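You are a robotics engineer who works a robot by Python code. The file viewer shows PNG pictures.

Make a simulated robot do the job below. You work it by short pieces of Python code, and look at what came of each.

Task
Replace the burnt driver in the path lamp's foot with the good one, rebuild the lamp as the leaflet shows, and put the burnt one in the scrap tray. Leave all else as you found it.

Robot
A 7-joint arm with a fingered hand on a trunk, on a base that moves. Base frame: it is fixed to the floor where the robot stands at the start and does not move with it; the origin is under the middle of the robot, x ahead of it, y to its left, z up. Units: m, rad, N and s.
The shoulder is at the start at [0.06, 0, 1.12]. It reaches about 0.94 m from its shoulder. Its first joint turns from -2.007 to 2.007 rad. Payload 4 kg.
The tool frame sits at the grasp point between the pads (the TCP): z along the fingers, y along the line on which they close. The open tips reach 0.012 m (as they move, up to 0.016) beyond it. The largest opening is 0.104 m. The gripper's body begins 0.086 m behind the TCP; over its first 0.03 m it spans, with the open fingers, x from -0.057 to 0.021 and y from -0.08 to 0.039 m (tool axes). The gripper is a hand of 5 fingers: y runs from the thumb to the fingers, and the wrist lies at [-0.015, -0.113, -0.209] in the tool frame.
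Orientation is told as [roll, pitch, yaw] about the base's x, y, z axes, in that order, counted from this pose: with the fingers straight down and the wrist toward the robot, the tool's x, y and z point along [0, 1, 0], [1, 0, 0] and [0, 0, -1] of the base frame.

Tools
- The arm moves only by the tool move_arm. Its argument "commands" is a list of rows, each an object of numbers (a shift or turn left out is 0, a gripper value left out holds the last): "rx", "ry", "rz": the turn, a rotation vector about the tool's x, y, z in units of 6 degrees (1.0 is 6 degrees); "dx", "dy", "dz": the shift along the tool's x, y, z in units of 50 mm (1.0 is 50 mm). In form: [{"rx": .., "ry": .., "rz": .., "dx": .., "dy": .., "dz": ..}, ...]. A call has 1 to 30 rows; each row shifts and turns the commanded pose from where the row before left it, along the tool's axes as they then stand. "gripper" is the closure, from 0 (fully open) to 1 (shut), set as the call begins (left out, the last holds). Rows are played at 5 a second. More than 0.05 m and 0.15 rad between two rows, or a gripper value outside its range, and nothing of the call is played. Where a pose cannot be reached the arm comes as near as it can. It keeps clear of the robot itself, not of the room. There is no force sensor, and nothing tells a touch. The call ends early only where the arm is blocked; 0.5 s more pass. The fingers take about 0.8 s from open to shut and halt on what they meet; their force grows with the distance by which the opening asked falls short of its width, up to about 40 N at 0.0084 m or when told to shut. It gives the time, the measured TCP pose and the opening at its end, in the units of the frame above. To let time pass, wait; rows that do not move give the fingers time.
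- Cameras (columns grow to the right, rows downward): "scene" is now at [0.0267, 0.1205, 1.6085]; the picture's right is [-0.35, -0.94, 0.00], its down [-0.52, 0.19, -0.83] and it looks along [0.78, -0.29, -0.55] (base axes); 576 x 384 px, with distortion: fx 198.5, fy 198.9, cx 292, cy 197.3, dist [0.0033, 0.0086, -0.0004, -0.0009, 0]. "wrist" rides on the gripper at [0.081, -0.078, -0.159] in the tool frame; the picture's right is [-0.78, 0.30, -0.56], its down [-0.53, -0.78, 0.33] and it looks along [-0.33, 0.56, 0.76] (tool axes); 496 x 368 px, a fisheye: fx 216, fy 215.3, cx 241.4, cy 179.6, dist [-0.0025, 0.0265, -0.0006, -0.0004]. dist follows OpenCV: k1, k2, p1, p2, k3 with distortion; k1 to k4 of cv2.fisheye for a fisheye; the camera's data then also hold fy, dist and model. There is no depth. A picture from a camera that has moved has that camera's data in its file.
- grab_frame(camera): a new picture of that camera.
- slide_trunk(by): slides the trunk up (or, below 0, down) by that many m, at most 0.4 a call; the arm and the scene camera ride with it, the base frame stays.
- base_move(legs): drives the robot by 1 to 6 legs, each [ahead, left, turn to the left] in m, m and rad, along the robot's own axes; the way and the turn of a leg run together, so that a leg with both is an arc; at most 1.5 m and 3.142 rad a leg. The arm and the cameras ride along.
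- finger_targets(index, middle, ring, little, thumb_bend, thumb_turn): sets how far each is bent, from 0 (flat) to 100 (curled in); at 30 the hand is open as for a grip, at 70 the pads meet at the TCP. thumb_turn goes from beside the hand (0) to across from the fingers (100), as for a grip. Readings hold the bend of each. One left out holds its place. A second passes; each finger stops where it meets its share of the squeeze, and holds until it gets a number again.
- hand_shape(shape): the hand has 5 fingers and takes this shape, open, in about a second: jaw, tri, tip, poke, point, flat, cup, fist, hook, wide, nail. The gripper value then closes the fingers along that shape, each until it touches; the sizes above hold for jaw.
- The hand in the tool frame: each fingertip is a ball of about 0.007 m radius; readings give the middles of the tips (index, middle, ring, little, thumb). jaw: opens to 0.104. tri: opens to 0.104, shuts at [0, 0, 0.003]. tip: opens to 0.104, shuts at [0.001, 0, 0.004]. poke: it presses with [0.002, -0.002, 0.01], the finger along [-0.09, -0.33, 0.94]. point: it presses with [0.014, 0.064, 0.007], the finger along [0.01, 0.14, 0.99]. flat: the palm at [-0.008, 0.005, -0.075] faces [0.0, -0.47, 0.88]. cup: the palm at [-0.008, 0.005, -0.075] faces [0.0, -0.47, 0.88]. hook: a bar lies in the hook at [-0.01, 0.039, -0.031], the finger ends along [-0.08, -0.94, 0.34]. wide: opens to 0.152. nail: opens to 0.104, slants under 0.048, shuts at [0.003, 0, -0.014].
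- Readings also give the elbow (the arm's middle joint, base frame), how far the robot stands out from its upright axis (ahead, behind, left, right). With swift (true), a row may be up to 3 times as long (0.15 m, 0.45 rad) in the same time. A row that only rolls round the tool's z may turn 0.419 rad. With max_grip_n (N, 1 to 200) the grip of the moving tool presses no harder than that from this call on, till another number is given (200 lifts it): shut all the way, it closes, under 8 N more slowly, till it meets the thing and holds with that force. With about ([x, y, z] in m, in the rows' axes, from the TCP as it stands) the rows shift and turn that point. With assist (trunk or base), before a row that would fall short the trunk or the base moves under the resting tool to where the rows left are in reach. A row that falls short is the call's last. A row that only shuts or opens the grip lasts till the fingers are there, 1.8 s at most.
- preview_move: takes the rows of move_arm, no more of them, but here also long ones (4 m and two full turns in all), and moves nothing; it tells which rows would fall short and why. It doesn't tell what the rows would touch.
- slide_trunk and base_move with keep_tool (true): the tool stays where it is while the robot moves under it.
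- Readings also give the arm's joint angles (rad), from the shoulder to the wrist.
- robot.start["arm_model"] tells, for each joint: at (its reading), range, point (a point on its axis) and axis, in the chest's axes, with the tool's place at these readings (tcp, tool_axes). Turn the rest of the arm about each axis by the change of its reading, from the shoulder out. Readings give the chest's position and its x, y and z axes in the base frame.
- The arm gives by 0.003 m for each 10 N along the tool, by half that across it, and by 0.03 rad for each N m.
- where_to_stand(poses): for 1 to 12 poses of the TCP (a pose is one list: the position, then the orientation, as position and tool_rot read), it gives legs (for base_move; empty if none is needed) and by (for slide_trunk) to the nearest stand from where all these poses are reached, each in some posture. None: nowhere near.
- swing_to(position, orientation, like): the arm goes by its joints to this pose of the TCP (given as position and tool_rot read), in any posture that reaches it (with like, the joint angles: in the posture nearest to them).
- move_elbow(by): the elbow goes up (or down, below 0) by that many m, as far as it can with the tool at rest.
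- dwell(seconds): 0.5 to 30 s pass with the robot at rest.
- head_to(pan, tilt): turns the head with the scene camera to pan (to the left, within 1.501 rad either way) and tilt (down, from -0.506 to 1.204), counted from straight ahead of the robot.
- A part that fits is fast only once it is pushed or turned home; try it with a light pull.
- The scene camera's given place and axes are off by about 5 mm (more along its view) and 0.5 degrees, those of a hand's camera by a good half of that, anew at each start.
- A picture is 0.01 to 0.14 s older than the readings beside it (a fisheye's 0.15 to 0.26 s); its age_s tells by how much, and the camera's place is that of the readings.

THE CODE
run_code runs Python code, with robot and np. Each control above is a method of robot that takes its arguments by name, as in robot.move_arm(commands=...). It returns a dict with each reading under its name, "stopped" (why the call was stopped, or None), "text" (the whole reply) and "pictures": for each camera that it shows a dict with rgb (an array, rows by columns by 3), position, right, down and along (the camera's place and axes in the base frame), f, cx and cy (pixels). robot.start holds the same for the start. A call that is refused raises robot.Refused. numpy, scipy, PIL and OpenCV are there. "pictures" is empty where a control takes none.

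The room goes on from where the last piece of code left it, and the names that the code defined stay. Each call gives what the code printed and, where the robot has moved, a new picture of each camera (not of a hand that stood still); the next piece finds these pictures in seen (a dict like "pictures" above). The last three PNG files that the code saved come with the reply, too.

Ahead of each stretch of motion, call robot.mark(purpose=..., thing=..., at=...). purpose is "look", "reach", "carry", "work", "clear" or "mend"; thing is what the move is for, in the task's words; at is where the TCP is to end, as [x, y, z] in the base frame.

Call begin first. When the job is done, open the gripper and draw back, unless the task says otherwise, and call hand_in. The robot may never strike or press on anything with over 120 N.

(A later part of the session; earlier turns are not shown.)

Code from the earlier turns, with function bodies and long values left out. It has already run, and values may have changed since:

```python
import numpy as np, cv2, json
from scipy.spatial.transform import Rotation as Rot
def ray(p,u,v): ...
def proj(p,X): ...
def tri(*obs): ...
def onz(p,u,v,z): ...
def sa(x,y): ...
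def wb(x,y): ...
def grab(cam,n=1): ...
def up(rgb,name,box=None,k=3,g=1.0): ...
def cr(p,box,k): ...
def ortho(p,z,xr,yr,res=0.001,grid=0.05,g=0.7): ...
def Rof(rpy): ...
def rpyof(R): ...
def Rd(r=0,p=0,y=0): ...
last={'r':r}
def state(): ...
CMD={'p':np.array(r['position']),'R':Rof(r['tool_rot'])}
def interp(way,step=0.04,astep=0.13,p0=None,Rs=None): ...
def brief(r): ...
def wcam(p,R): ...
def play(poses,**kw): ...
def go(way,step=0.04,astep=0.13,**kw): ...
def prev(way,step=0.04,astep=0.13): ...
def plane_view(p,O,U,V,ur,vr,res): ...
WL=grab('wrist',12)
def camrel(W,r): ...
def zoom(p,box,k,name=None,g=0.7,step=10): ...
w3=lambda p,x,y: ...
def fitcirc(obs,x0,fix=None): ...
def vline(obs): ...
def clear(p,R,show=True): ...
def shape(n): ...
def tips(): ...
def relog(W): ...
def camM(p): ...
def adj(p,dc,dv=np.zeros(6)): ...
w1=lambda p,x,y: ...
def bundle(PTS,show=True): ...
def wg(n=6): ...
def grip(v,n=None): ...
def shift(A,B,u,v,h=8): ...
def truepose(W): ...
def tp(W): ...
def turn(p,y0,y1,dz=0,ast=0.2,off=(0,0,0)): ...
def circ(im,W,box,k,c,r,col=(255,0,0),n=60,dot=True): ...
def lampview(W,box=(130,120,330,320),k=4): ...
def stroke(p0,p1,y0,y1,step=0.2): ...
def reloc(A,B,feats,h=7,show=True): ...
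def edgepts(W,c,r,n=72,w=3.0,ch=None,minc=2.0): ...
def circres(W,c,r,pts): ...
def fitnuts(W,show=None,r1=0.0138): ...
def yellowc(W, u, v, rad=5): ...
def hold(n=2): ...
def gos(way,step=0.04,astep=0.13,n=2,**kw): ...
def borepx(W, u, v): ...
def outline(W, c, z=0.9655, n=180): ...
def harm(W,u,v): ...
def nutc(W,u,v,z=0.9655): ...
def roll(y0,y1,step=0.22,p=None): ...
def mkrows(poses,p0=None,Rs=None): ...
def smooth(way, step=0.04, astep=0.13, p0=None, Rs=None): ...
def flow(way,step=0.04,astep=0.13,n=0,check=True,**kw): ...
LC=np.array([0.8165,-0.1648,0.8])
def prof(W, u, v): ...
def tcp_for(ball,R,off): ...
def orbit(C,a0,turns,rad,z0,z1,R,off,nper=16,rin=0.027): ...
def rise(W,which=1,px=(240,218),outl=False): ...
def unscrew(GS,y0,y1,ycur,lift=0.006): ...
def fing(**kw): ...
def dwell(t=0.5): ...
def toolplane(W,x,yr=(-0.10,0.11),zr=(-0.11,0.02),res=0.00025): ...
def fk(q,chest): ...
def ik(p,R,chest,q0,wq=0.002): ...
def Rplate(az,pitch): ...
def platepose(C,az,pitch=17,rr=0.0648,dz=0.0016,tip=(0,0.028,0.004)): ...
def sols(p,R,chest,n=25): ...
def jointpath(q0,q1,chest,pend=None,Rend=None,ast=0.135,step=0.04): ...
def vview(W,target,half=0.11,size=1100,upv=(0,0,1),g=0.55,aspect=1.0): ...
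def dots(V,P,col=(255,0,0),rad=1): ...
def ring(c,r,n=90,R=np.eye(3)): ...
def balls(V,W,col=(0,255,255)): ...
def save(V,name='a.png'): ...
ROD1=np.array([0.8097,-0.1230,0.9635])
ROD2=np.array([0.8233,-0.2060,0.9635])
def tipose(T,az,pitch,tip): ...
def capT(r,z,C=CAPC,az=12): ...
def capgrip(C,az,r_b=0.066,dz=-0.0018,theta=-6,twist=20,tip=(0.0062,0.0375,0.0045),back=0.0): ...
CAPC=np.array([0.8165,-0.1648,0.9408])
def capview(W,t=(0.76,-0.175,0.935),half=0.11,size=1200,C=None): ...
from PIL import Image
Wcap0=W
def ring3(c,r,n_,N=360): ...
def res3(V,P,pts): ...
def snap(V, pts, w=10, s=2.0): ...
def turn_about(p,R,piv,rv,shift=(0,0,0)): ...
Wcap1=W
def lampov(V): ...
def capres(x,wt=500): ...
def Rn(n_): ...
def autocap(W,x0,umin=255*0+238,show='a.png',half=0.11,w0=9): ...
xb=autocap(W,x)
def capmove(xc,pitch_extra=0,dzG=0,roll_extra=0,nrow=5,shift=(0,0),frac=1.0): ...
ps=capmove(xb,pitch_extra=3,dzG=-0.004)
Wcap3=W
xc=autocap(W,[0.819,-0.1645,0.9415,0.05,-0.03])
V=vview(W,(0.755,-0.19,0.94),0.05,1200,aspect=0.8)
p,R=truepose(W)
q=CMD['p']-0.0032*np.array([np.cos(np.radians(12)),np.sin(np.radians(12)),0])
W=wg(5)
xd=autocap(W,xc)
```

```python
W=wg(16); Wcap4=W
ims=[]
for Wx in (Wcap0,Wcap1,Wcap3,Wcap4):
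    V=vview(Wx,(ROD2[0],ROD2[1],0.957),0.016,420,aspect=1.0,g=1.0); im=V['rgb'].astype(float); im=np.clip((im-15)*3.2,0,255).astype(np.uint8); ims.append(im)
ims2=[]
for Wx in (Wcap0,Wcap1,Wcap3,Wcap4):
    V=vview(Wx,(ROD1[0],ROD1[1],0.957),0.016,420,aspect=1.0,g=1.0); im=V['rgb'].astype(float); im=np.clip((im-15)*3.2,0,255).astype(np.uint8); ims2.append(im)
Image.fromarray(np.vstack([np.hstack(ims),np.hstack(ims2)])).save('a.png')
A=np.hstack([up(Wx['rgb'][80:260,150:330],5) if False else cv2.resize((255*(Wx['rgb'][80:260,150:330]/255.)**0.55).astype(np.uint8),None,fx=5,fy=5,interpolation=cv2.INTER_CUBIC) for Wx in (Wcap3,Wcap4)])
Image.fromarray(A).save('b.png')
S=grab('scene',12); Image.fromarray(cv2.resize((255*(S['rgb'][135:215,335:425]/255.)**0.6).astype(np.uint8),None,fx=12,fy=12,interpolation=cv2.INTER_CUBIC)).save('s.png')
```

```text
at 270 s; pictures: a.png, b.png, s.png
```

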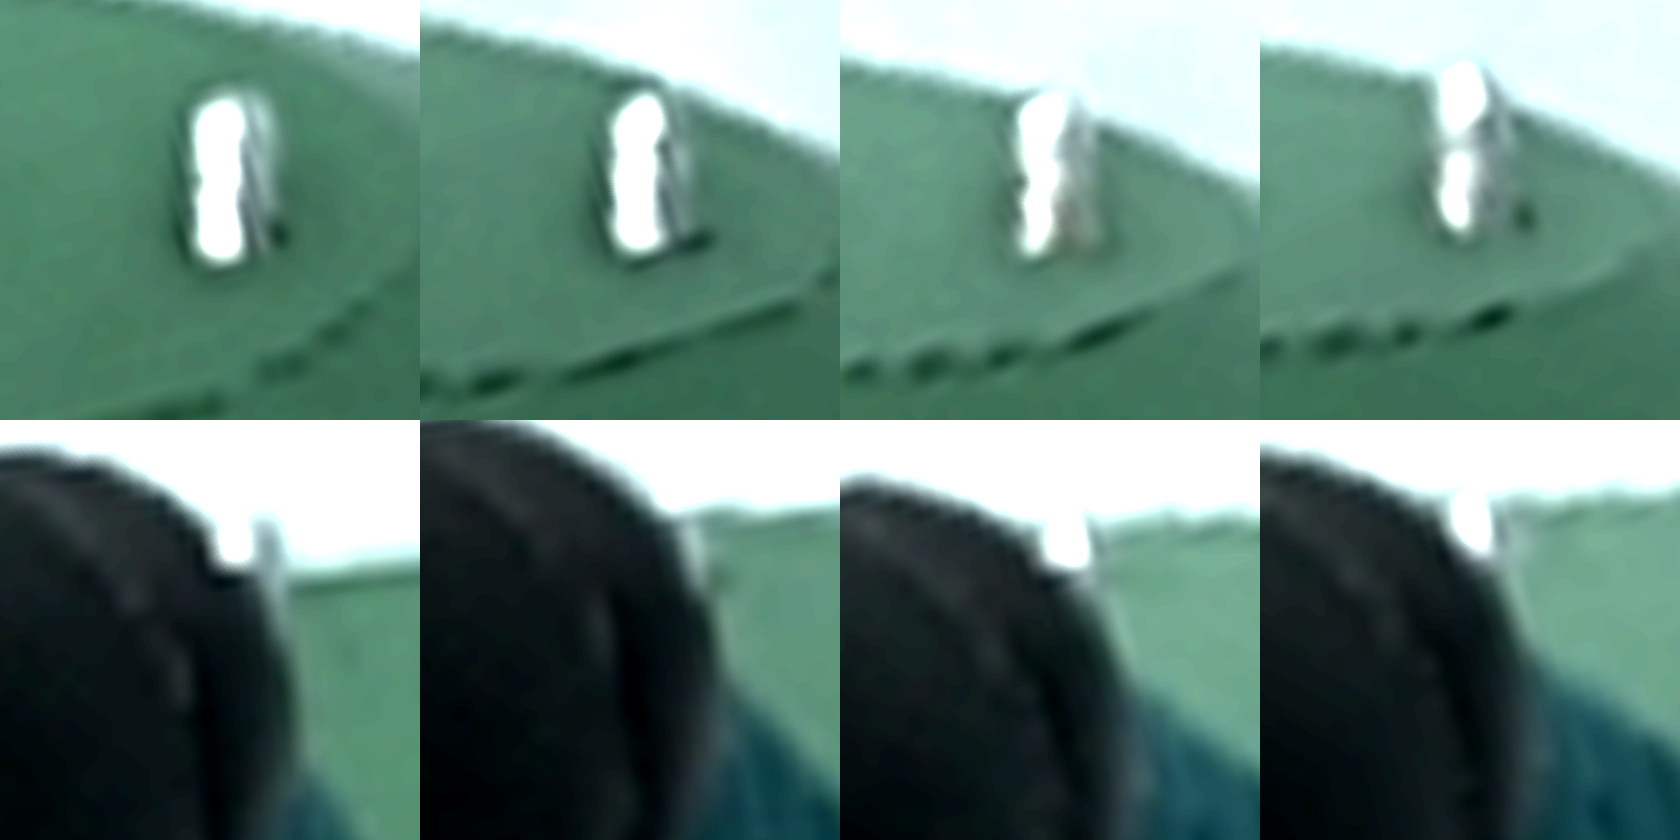

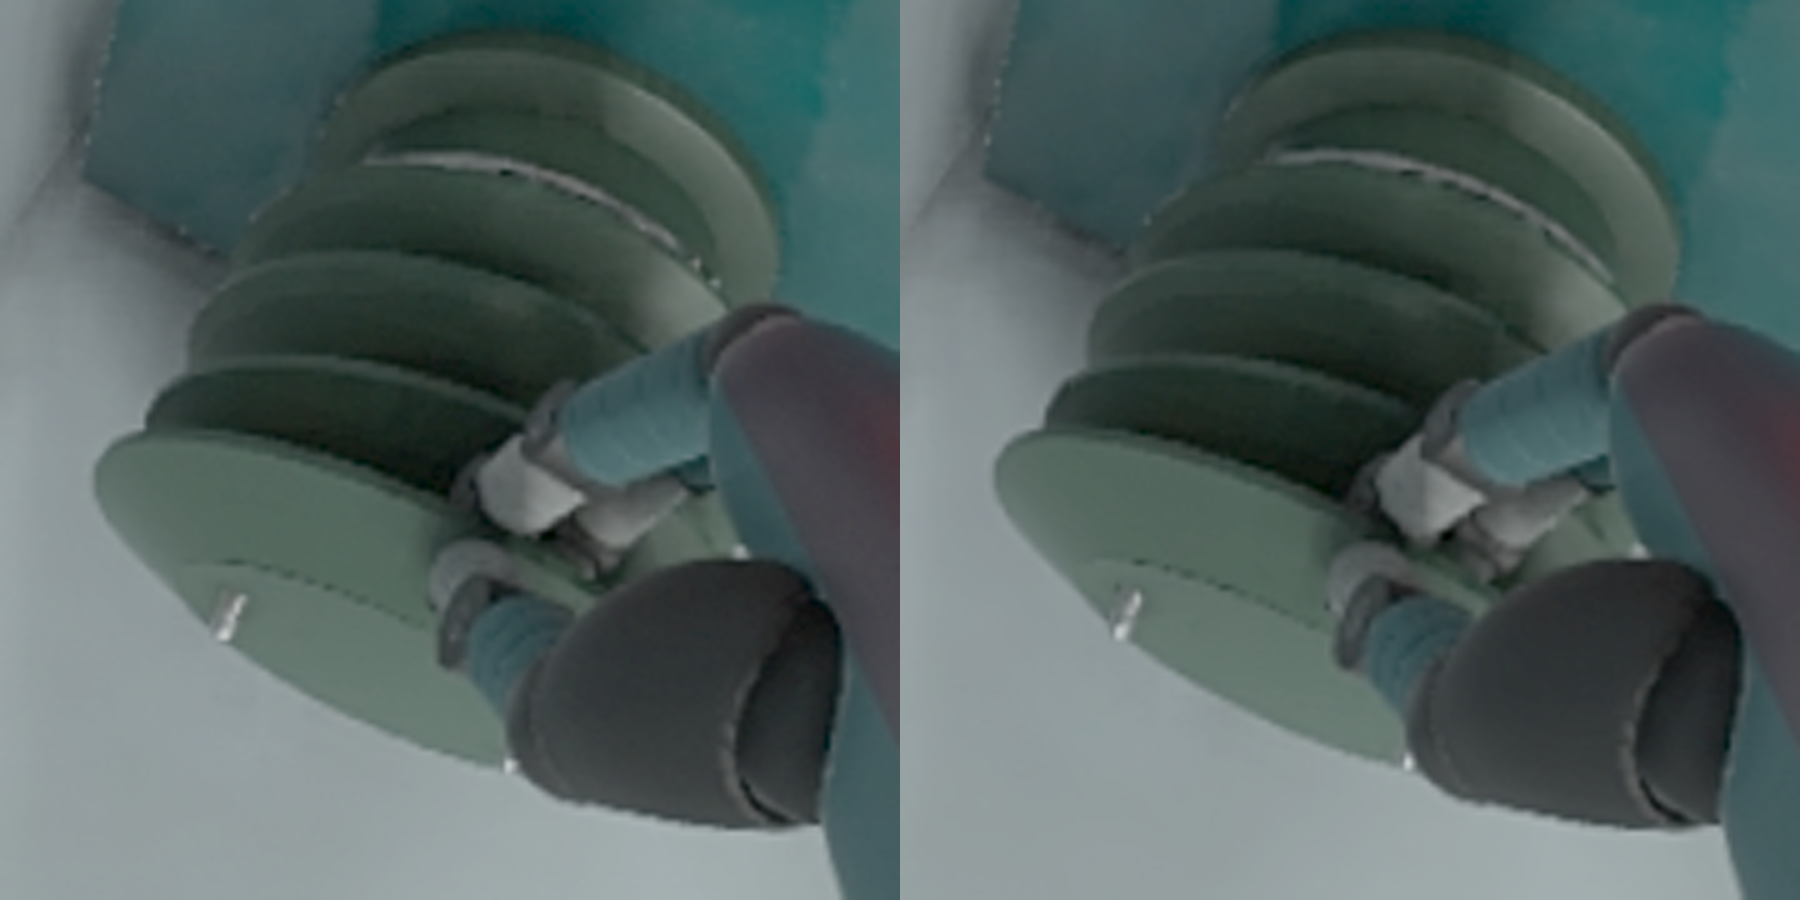

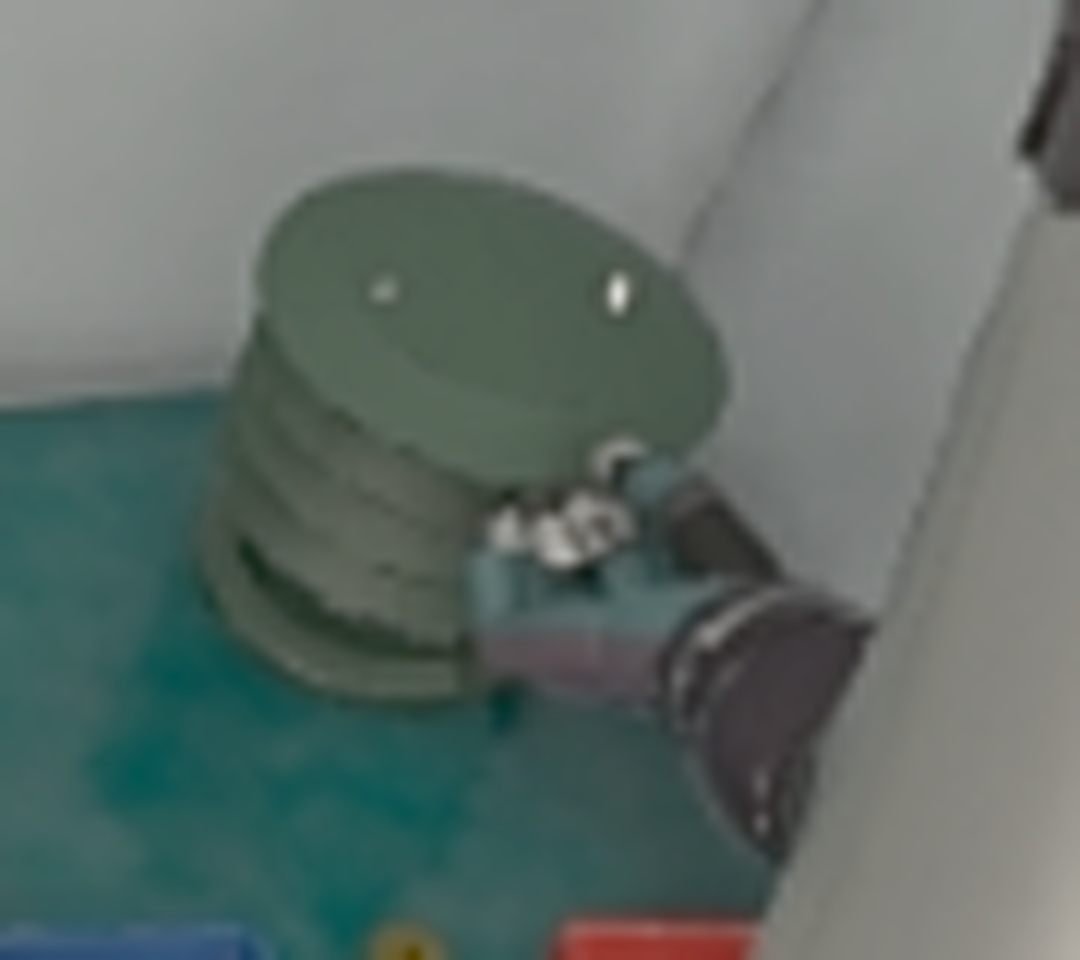

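```python
gG=np.array([0.0065,0.025,-0.001])
def wigmove(rv,shift,n=12,rad=0.0012,cyc=2,piv=None):
    p,R=CMD['p'],CMD['R']; G=p+R@gG if piv is None else np.array(piv); out=[]
    for i in range(1,n+1):
        f=i/n; a=2*np.pi*cyc*f; e=rad*min(1,i/1.5,(n-i)/1.5)
        out.append(turn_about(p,R,G,np.array(rv)*f,np.array(shift)*f+[e*np.cos(a),e*np.sin(a),0]))
    return out
azr=np.radians(-138); rv=np.radians(8)*np.array([np.cos(azr),np.sin(azr),0])
print(Rot.from_rotvec(rv).apply([xd[3],xd[4],1]))
ps=wigmove(rv,(0.0005,0,0.001))
print(robot.preview_move(commands=mkrows(ps))['text'])
robot.mark(purpose='mend',thing='lamp cap',at=ps[-1][0].tolist())
play(ps+[ps[-1]]*3)
W=wg(6); tp(W); tips()
V=capview(W,half=0.11,C=CAPC+[0,0,0.005]); save(V,'b.png')
```

```text
[-0.03998263  0.03467122  1.00244646]
every row is in reach
fingertips at the last pose, as now bent (base frame): [[0.759, -0.194, 0.948], [0.754, -0.177, 0.947], [0.688, -0.172, 0.968], [0.679, -0.163, 0.968], [0.744, -0.197, 0.956]]
t 272.6 pos [0.7454, -0.1889, 0.9752] rpy [174.4  77.6   2.8] open 0.0027 stopped None
   q [0.173, 0.794, -0.276, 2.019, 2.466, 0.958, 0.384] elbow [0.4264, -0.1024, 1.3626] bend [51.0, 55.0, 95.0, 96.0, 74.0, 100.0]
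   err mm [-0.1  0.7 -0.1] deg [ 0.23  0.3  -0.55]
true [ 0.7473 -0.1911  0.9765] [174.54  77.58   2.86] minus cmd [ 1.8 -1.4  1.3]
tips [[0.0073, 0.0288, 0.0073], [-0.0113, 0.028, 0.0019], [-0.0248, -0.007, -0.0553], [-0.0357, -0.0075, -0.0622], [0.0076, 0.0183, -0.006]] open 0.0027
at 273 s; pictures: scene, wrist, b.png
```

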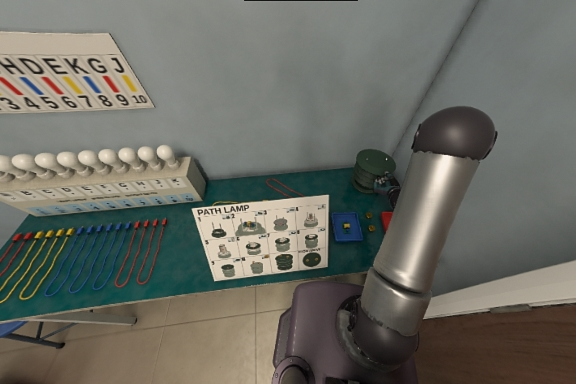

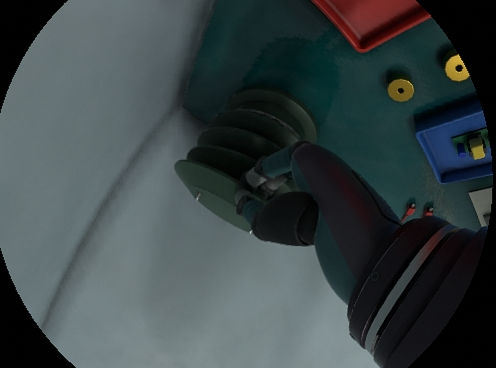

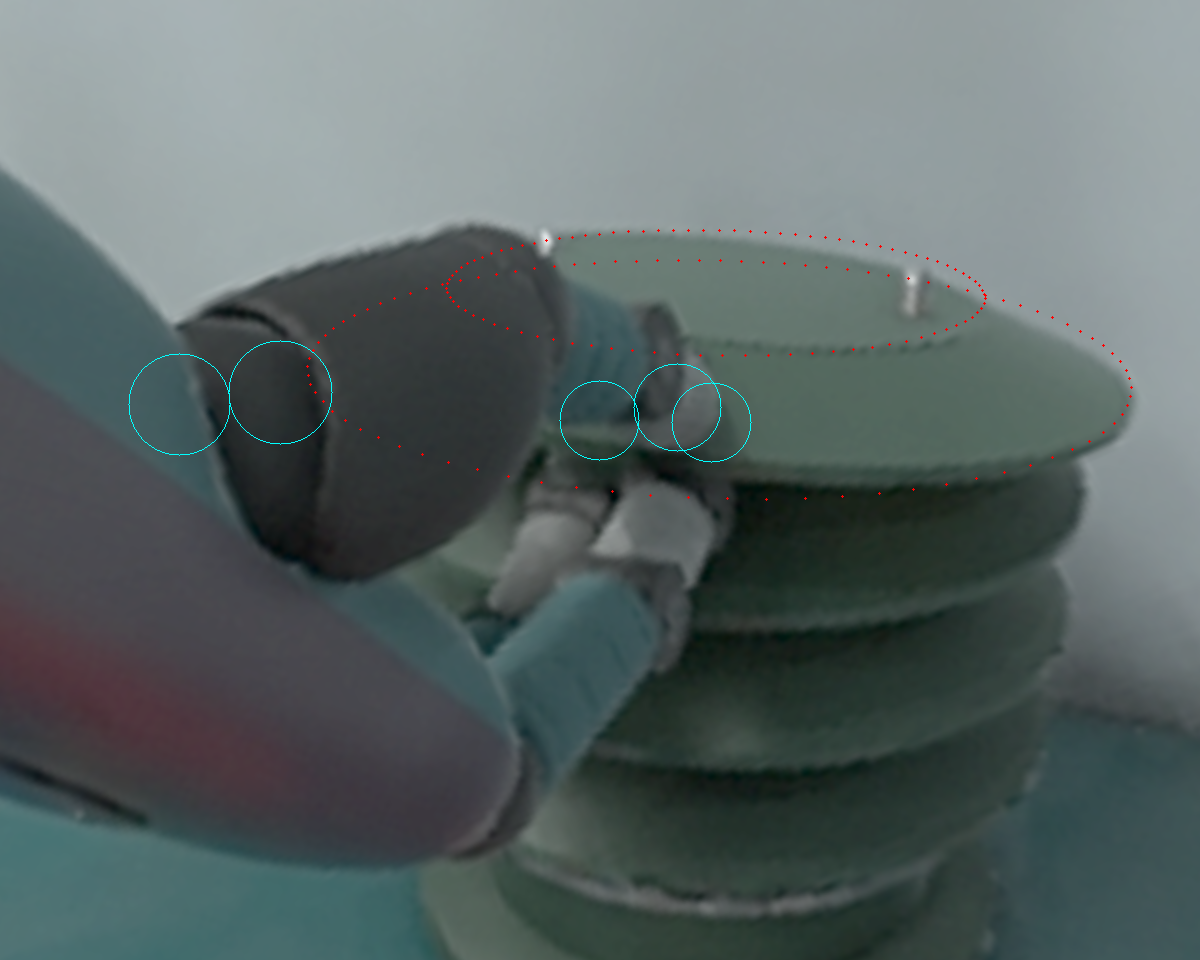

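```python
Wcap5=W
xe=autocap(W,[0.8225,-0.1625,0.945,0.05,-0.01])
V=vview(W,(0.755,-0.19,0.945),0.05,1200,aspect=0.8); save(V,'b.png')
S=grab('scene',12); Image.fromarray(cv2.resize((255*(S['rgb'][135:215,335:425]/255.)**0.6).astype(np.uint8),None,fx=12,fy=12,interpolation=cv2.INTER_CUBIC)).save('s.png')
```

```text
cap [ 0.8265 -0.1613  0.9429  0.0486 -0.0414] top [ 0.8271 -0.1619  0.957 ] tilt 3.7 az -40 inl 65 / 91
  top z at rod1 0.9595  top z at rod2 0.9554
at 273 s; pictures: a.png, b.png, s.png
```

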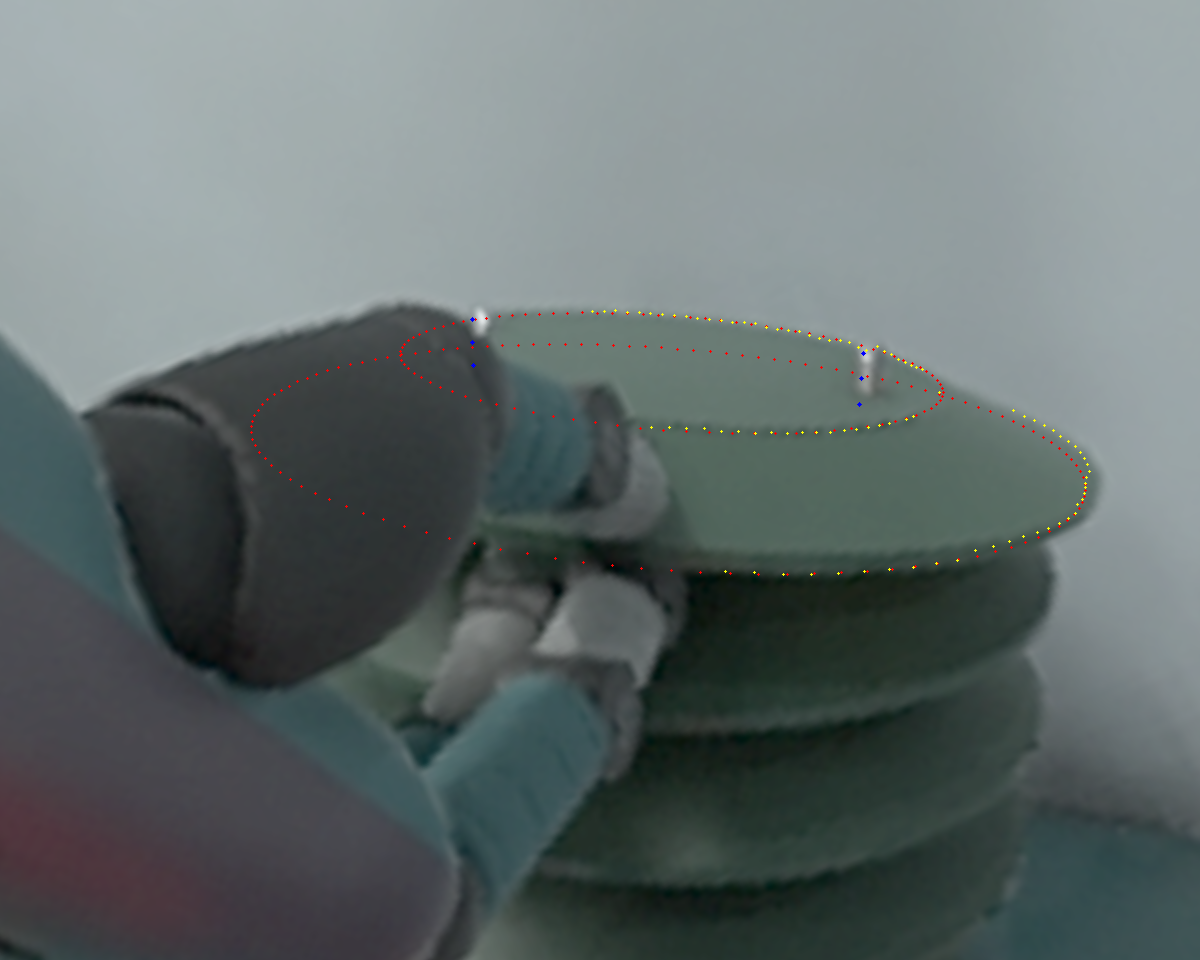

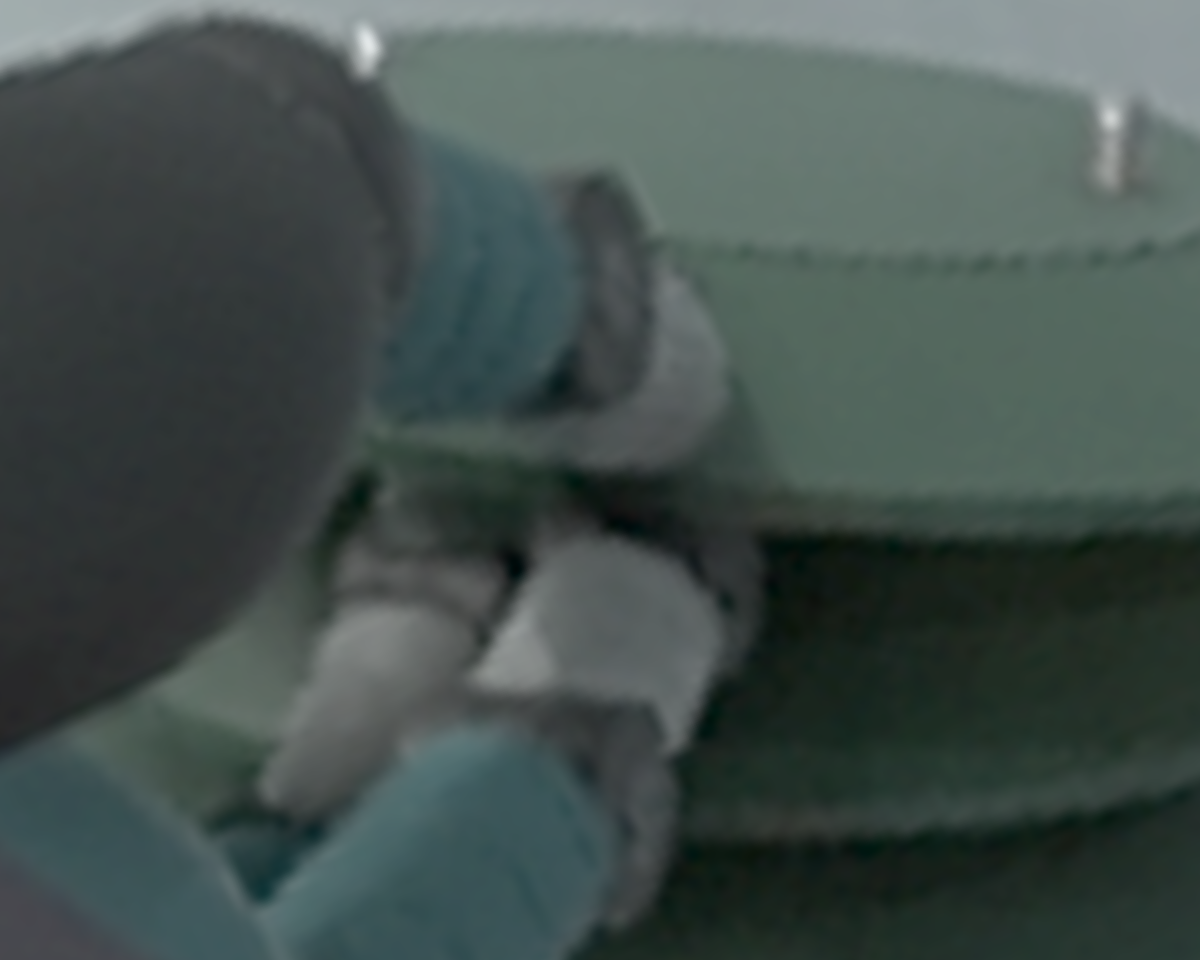

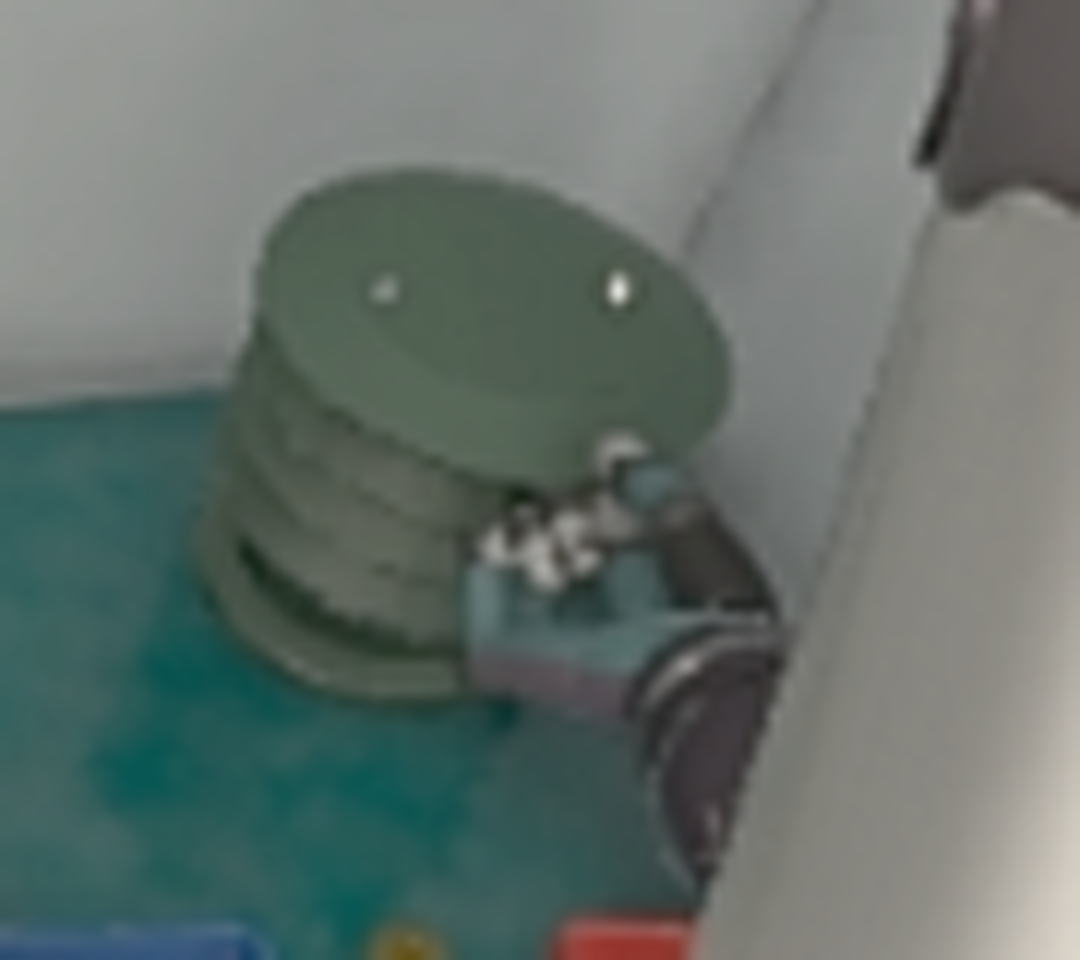

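```python
azr=np.radians(-130); rv=np.radians(2.5)*np.array([np.cos(azr),np.sin(azr),0])
ps=wigmove(rv,(0.001,0,0.007),n=10,rad=0.001)
print(robot.preview_move(commands=mkrows(ps))['text'])
robot.mark(purpose='carry',thing='lamp cap',at=ps[-1][0].tolist())
play(ps+[ps[-1]]*3)
W=wg(6); tp(W); tips()
xf=autocap(W,[0.8205,-0.164,0.952,0.04,-0.03],w0=14)
```

```text
every row is in reach
fingertips at the last pose, as now bent (base frame): [[0.761, -0.194, 0.955], [0.753, -0.176, 0.954], [0.688, -0.172, 0.973], [0.68, -0.162, 0.971], [0.746, -0.196, 0.963]]
t 275.3 pos [0.745, -0.1873, 0.9767] rpy [167.8  76.   -3.2] open 0.0033 stopped None
   q [0.169, 0.799, -0.279, 2.026, 2.489, 0.99, 0.339] elbow [0.428, -0.105, 1.3629] bend [50.0, 55.0, 95.0, 96.0, 74.0, 100.0]
   err mm [-0.7  1.7 -5.2] deg [ 0.33  0.61 -0.09]
true [ 0.7453 -0.1889  0.9804] [167.84  75.97  -3.12] minus cmd [-0.3  0.1 -1.5]
tips [[0.0067, 0.0302, 0.0069], [-0.0121, 0.0267, 0.0019], [-0.0248, -0.007, -0.0553], [-0.0357, -0.0075, -0.0622], [0.0078, 0.0166, -0.0055]] open 0.0033
cap [ 0.7911 -0.1705  0.9595  0.0627 -0.0318] top [ 0.792  -0.171   0.9736] tilt 4.0 az -27 inl 31 / 75
  top z at rod1 0.9741  top z at rod2 0.9706
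at 275 s; pictures: scene, wrist, a.png
```

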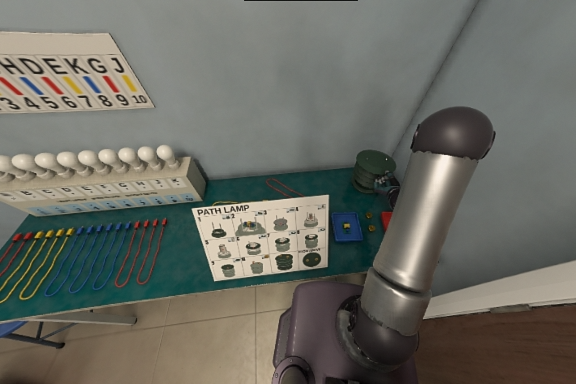

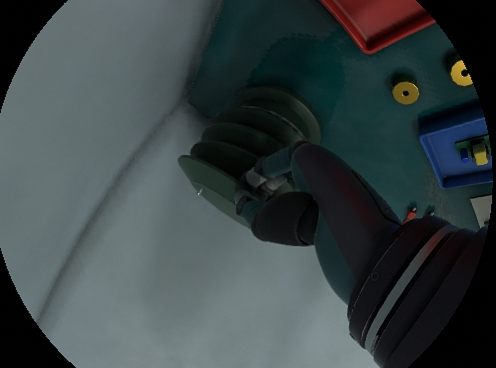

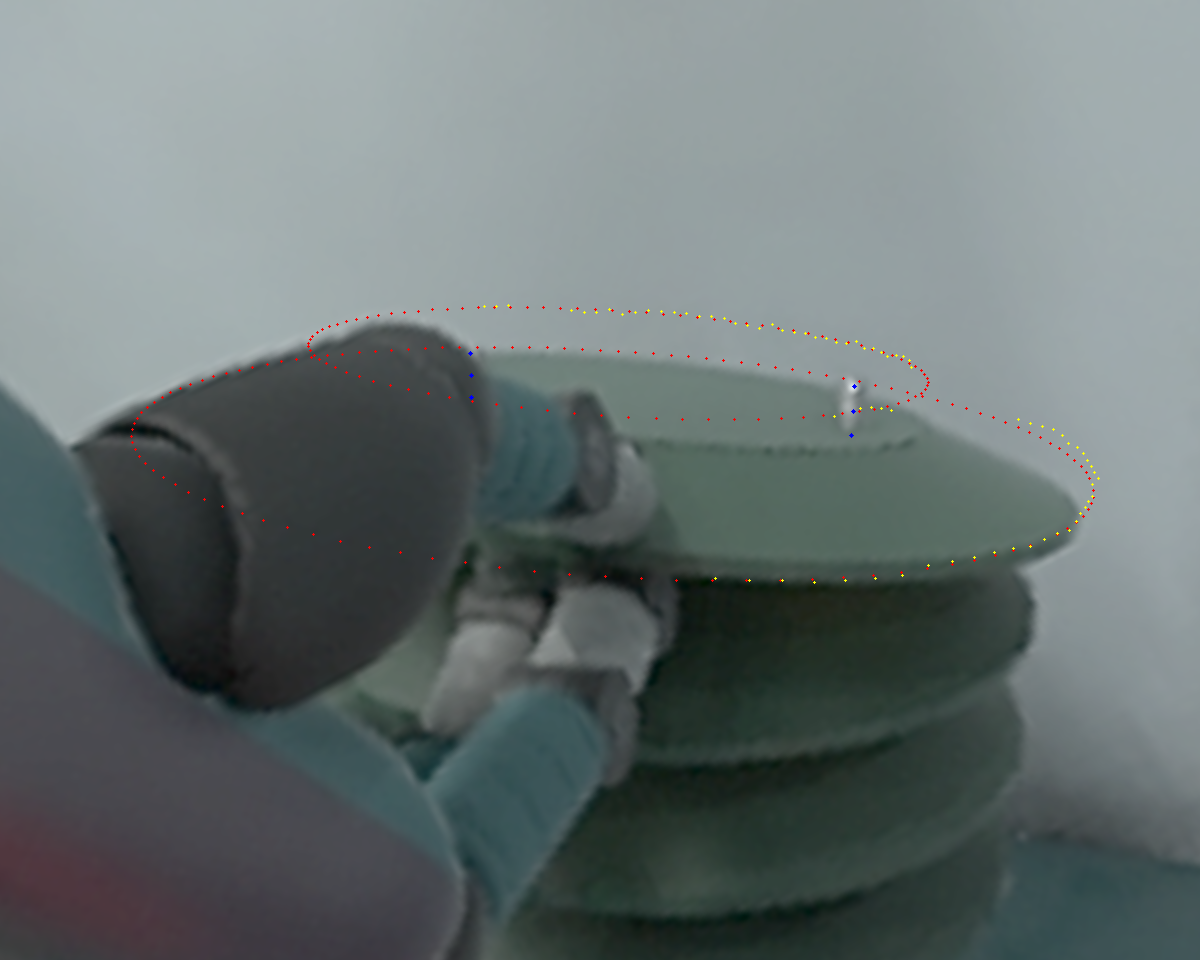

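```python
Wcap6=W
xf=autocap(W,[0.822,-0.163,0.943,0.10,-0.05],w0=9)
V=vview(W,(0.755,-0.19,0.945),0.05,900,aspect=0.9); V2=vview(Wcap0,(0.755,-0.19,0.945),0.05,900,aspect=0.9); save([V2,V],'b.png')
import os,glob
print(sorted(glob.glob('*.png')))
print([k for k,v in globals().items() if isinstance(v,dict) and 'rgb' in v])
print(last['r']['text'])
```

```text
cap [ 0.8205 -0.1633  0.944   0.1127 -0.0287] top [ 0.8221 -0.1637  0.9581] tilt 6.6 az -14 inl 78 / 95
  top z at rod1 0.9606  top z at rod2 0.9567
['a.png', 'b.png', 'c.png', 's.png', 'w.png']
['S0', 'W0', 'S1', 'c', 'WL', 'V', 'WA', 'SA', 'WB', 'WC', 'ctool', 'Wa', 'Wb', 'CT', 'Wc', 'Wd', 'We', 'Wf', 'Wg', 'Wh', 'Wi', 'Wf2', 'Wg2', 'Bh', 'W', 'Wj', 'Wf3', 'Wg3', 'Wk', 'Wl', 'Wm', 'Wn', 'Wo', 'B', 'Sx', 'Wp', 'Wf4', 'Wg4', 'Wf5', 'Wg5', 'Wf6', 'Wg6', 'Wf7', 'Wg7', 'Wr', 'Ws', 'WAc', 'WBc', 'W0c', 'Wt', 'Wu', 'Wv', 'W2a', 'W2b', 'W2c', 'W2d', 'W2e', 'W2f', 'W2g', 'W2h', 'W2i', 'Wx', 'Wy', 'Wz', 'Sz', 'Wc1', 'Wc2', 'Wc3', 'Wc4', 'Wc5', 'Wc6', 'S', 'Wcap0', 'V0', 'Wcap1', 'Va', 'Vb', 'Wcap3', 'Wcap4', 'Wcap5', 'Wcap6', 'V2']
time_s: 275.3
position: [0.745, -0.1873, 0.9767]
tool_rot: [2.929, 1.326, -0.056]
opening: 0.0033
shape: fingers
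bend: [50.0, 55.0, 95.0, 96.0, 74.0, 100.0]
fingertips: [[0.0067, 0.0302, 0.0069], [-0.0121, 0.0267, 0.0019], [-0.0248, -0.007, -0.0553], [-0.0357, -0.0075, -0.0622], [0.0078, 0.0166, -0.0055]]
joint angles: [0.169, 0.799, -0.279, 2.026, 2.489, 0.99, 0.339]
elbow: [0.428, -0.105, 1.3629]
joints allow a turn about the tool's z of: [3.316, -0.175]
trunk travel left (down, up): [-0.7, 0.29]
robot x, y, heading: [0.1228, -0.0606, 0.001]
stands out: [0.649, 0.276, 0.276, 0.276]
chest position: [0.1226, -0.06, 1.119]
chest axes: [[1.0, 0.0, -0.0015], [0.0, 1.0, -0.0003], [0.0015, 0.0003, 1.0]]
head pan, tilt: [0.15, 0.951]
at 275 s; pictures: a.png, b.png
```

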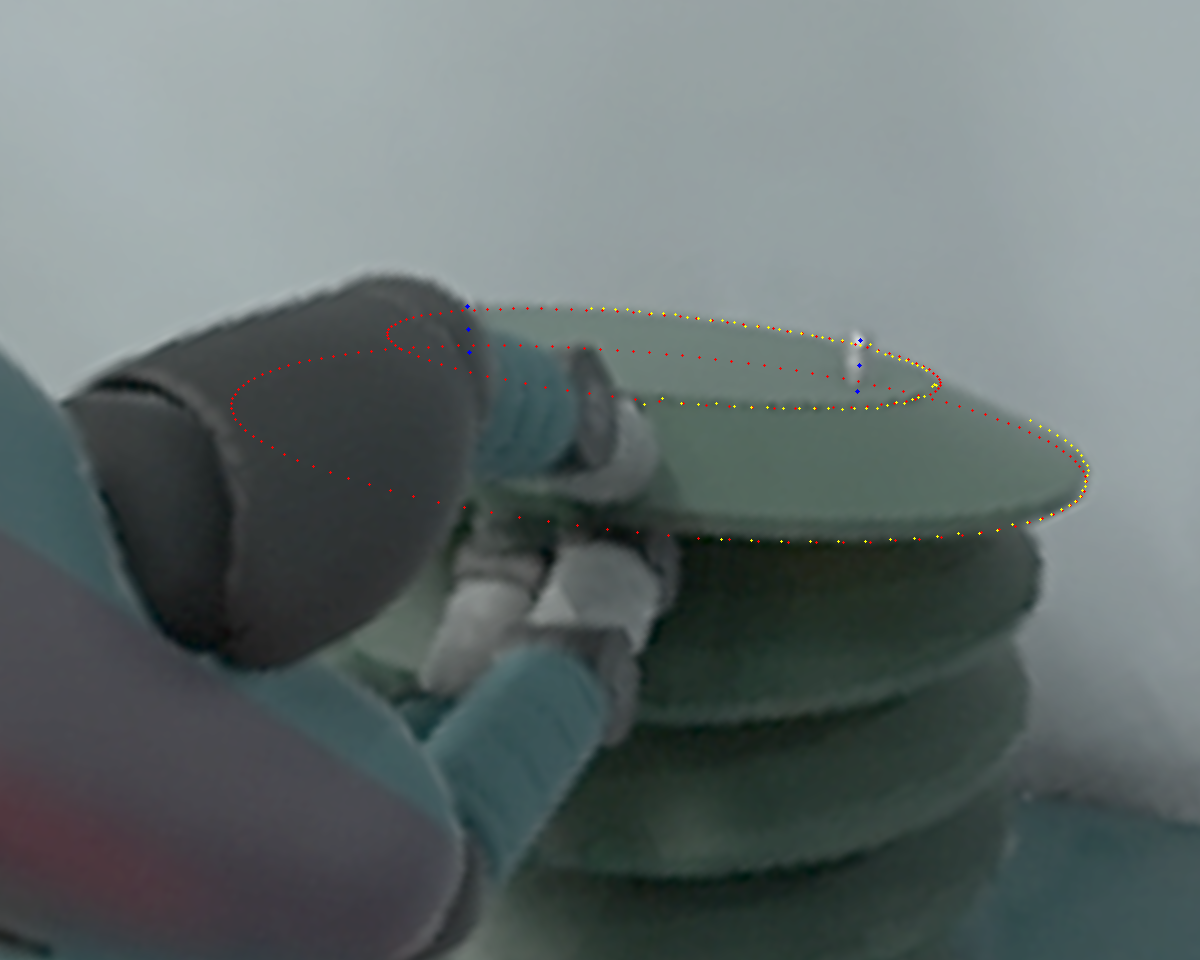

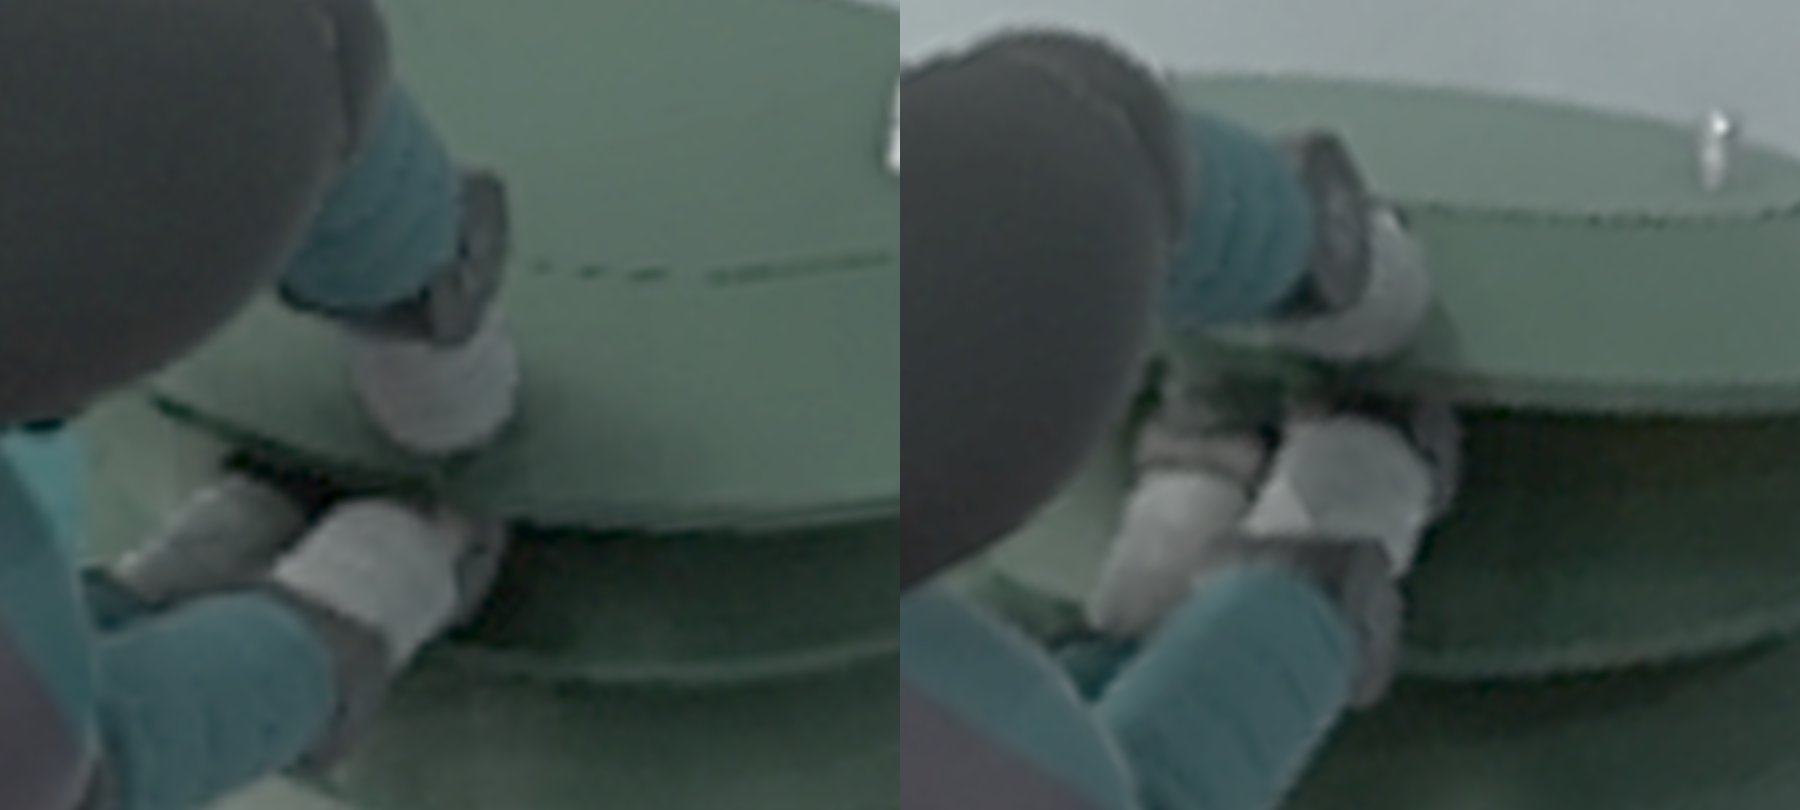

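```python
Image.fromarray(cv2.resize(WL['rgb'].astype(np.uint8),None,fx=3,fy=3,interpolation=cv2.INTER_CUBIC)).save('a.png')
print(WL['position'],WL['rgb'].shape)
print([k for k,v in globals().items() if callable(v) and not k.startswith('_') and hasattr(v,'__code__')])
```

```text
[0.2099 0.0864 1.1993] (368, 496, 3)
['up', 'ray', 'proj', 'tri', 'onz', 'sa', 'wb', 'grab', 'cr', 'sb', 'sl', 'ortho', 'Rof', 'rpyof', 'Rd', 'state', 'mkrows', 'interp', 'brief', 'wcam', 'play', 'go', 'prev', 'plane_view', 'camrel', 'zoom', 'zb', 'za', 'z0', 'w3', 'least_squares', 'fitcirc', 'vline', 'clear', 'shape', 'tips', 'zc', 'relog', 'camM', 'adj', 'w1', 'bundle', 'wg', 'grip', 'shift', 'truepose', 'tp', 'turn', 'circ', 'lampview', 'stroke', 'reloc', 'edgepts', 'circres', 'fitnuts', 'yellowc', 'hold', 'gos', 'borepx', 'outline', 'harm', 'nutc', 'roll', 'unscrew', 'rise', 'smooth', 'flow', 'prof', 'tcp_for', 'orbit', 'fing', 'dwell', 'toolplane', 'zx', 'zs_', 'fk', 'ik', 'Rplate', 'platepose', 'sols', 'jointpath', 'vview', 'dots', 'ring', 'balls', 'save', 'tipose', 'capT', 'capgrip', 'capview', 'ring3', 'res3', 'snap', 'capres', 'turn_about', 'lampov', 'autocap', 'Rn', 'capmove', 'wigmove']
at 275 s; pictures: a.png
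```

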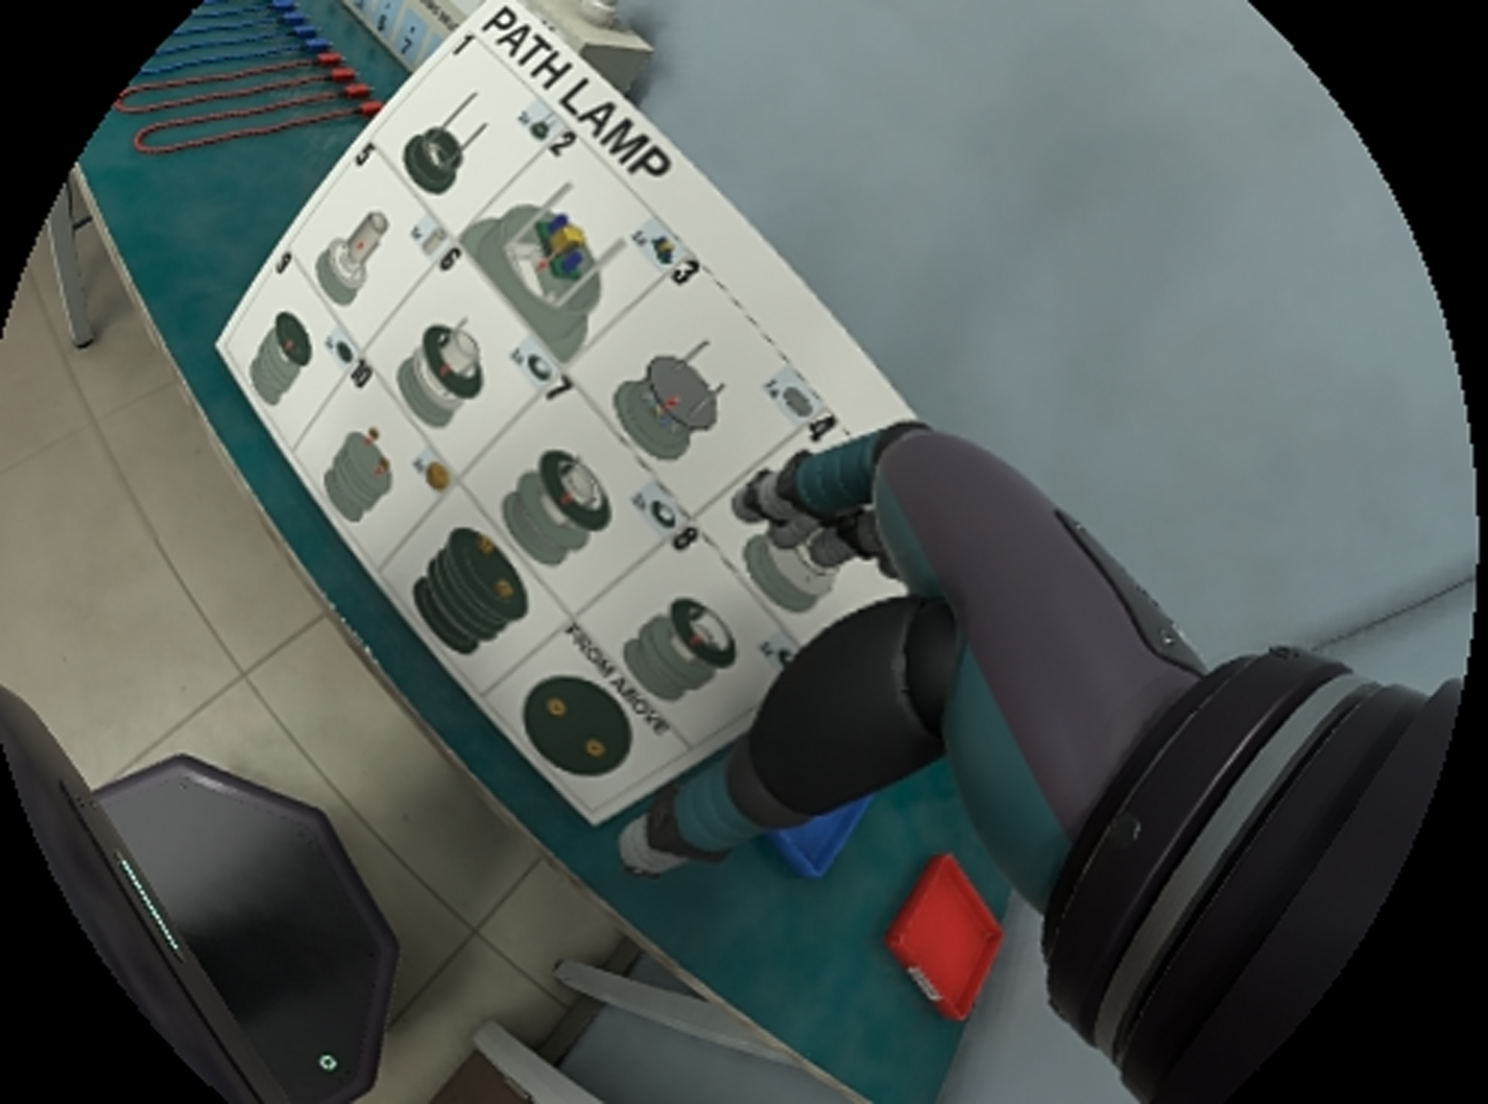

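```python
ims=[]
for (u,v) in [(147,124),(186,169),(227,216),(94,119),(222,133),(157,197)]:
    o,d=ray(WL,u,v); V=vview(WL,o+0.28*d,0.036,560,aspect=1.0,g=0.9); ims.append(V['rgb'])
Image.fromarray(np.vstack([np.hstack(ims[:3]),np.hstack(ims[3:])])).save('a.png')
S=grab('scene',25)
Image.fromarray(cv2.resize(S['rgb'][195:290,190:335].astype(np.uint8),None,fx=11,fy=11,interpolation=cv2.INTER_CUBIC)).save('b.png')
th=[]
for k in ['W0','WA','WB','WC','Wa','Wb','Wc1','Wc2','Wc3','Wc4','Wc5','Wc6']:
    im=globals()[k]['rgb'].astype(np.uint8).copy(); cv2.putText(im,k,(5,20),0,0.7,(255,255,0),2); th.append(im)
Image.fromarray(np.vstack([np.hstack(th[i:i+4]) for i in (0,4,8)])).save('c.png')
```

```text
at 275 s; pictures: a.png, b.png, c.png
```

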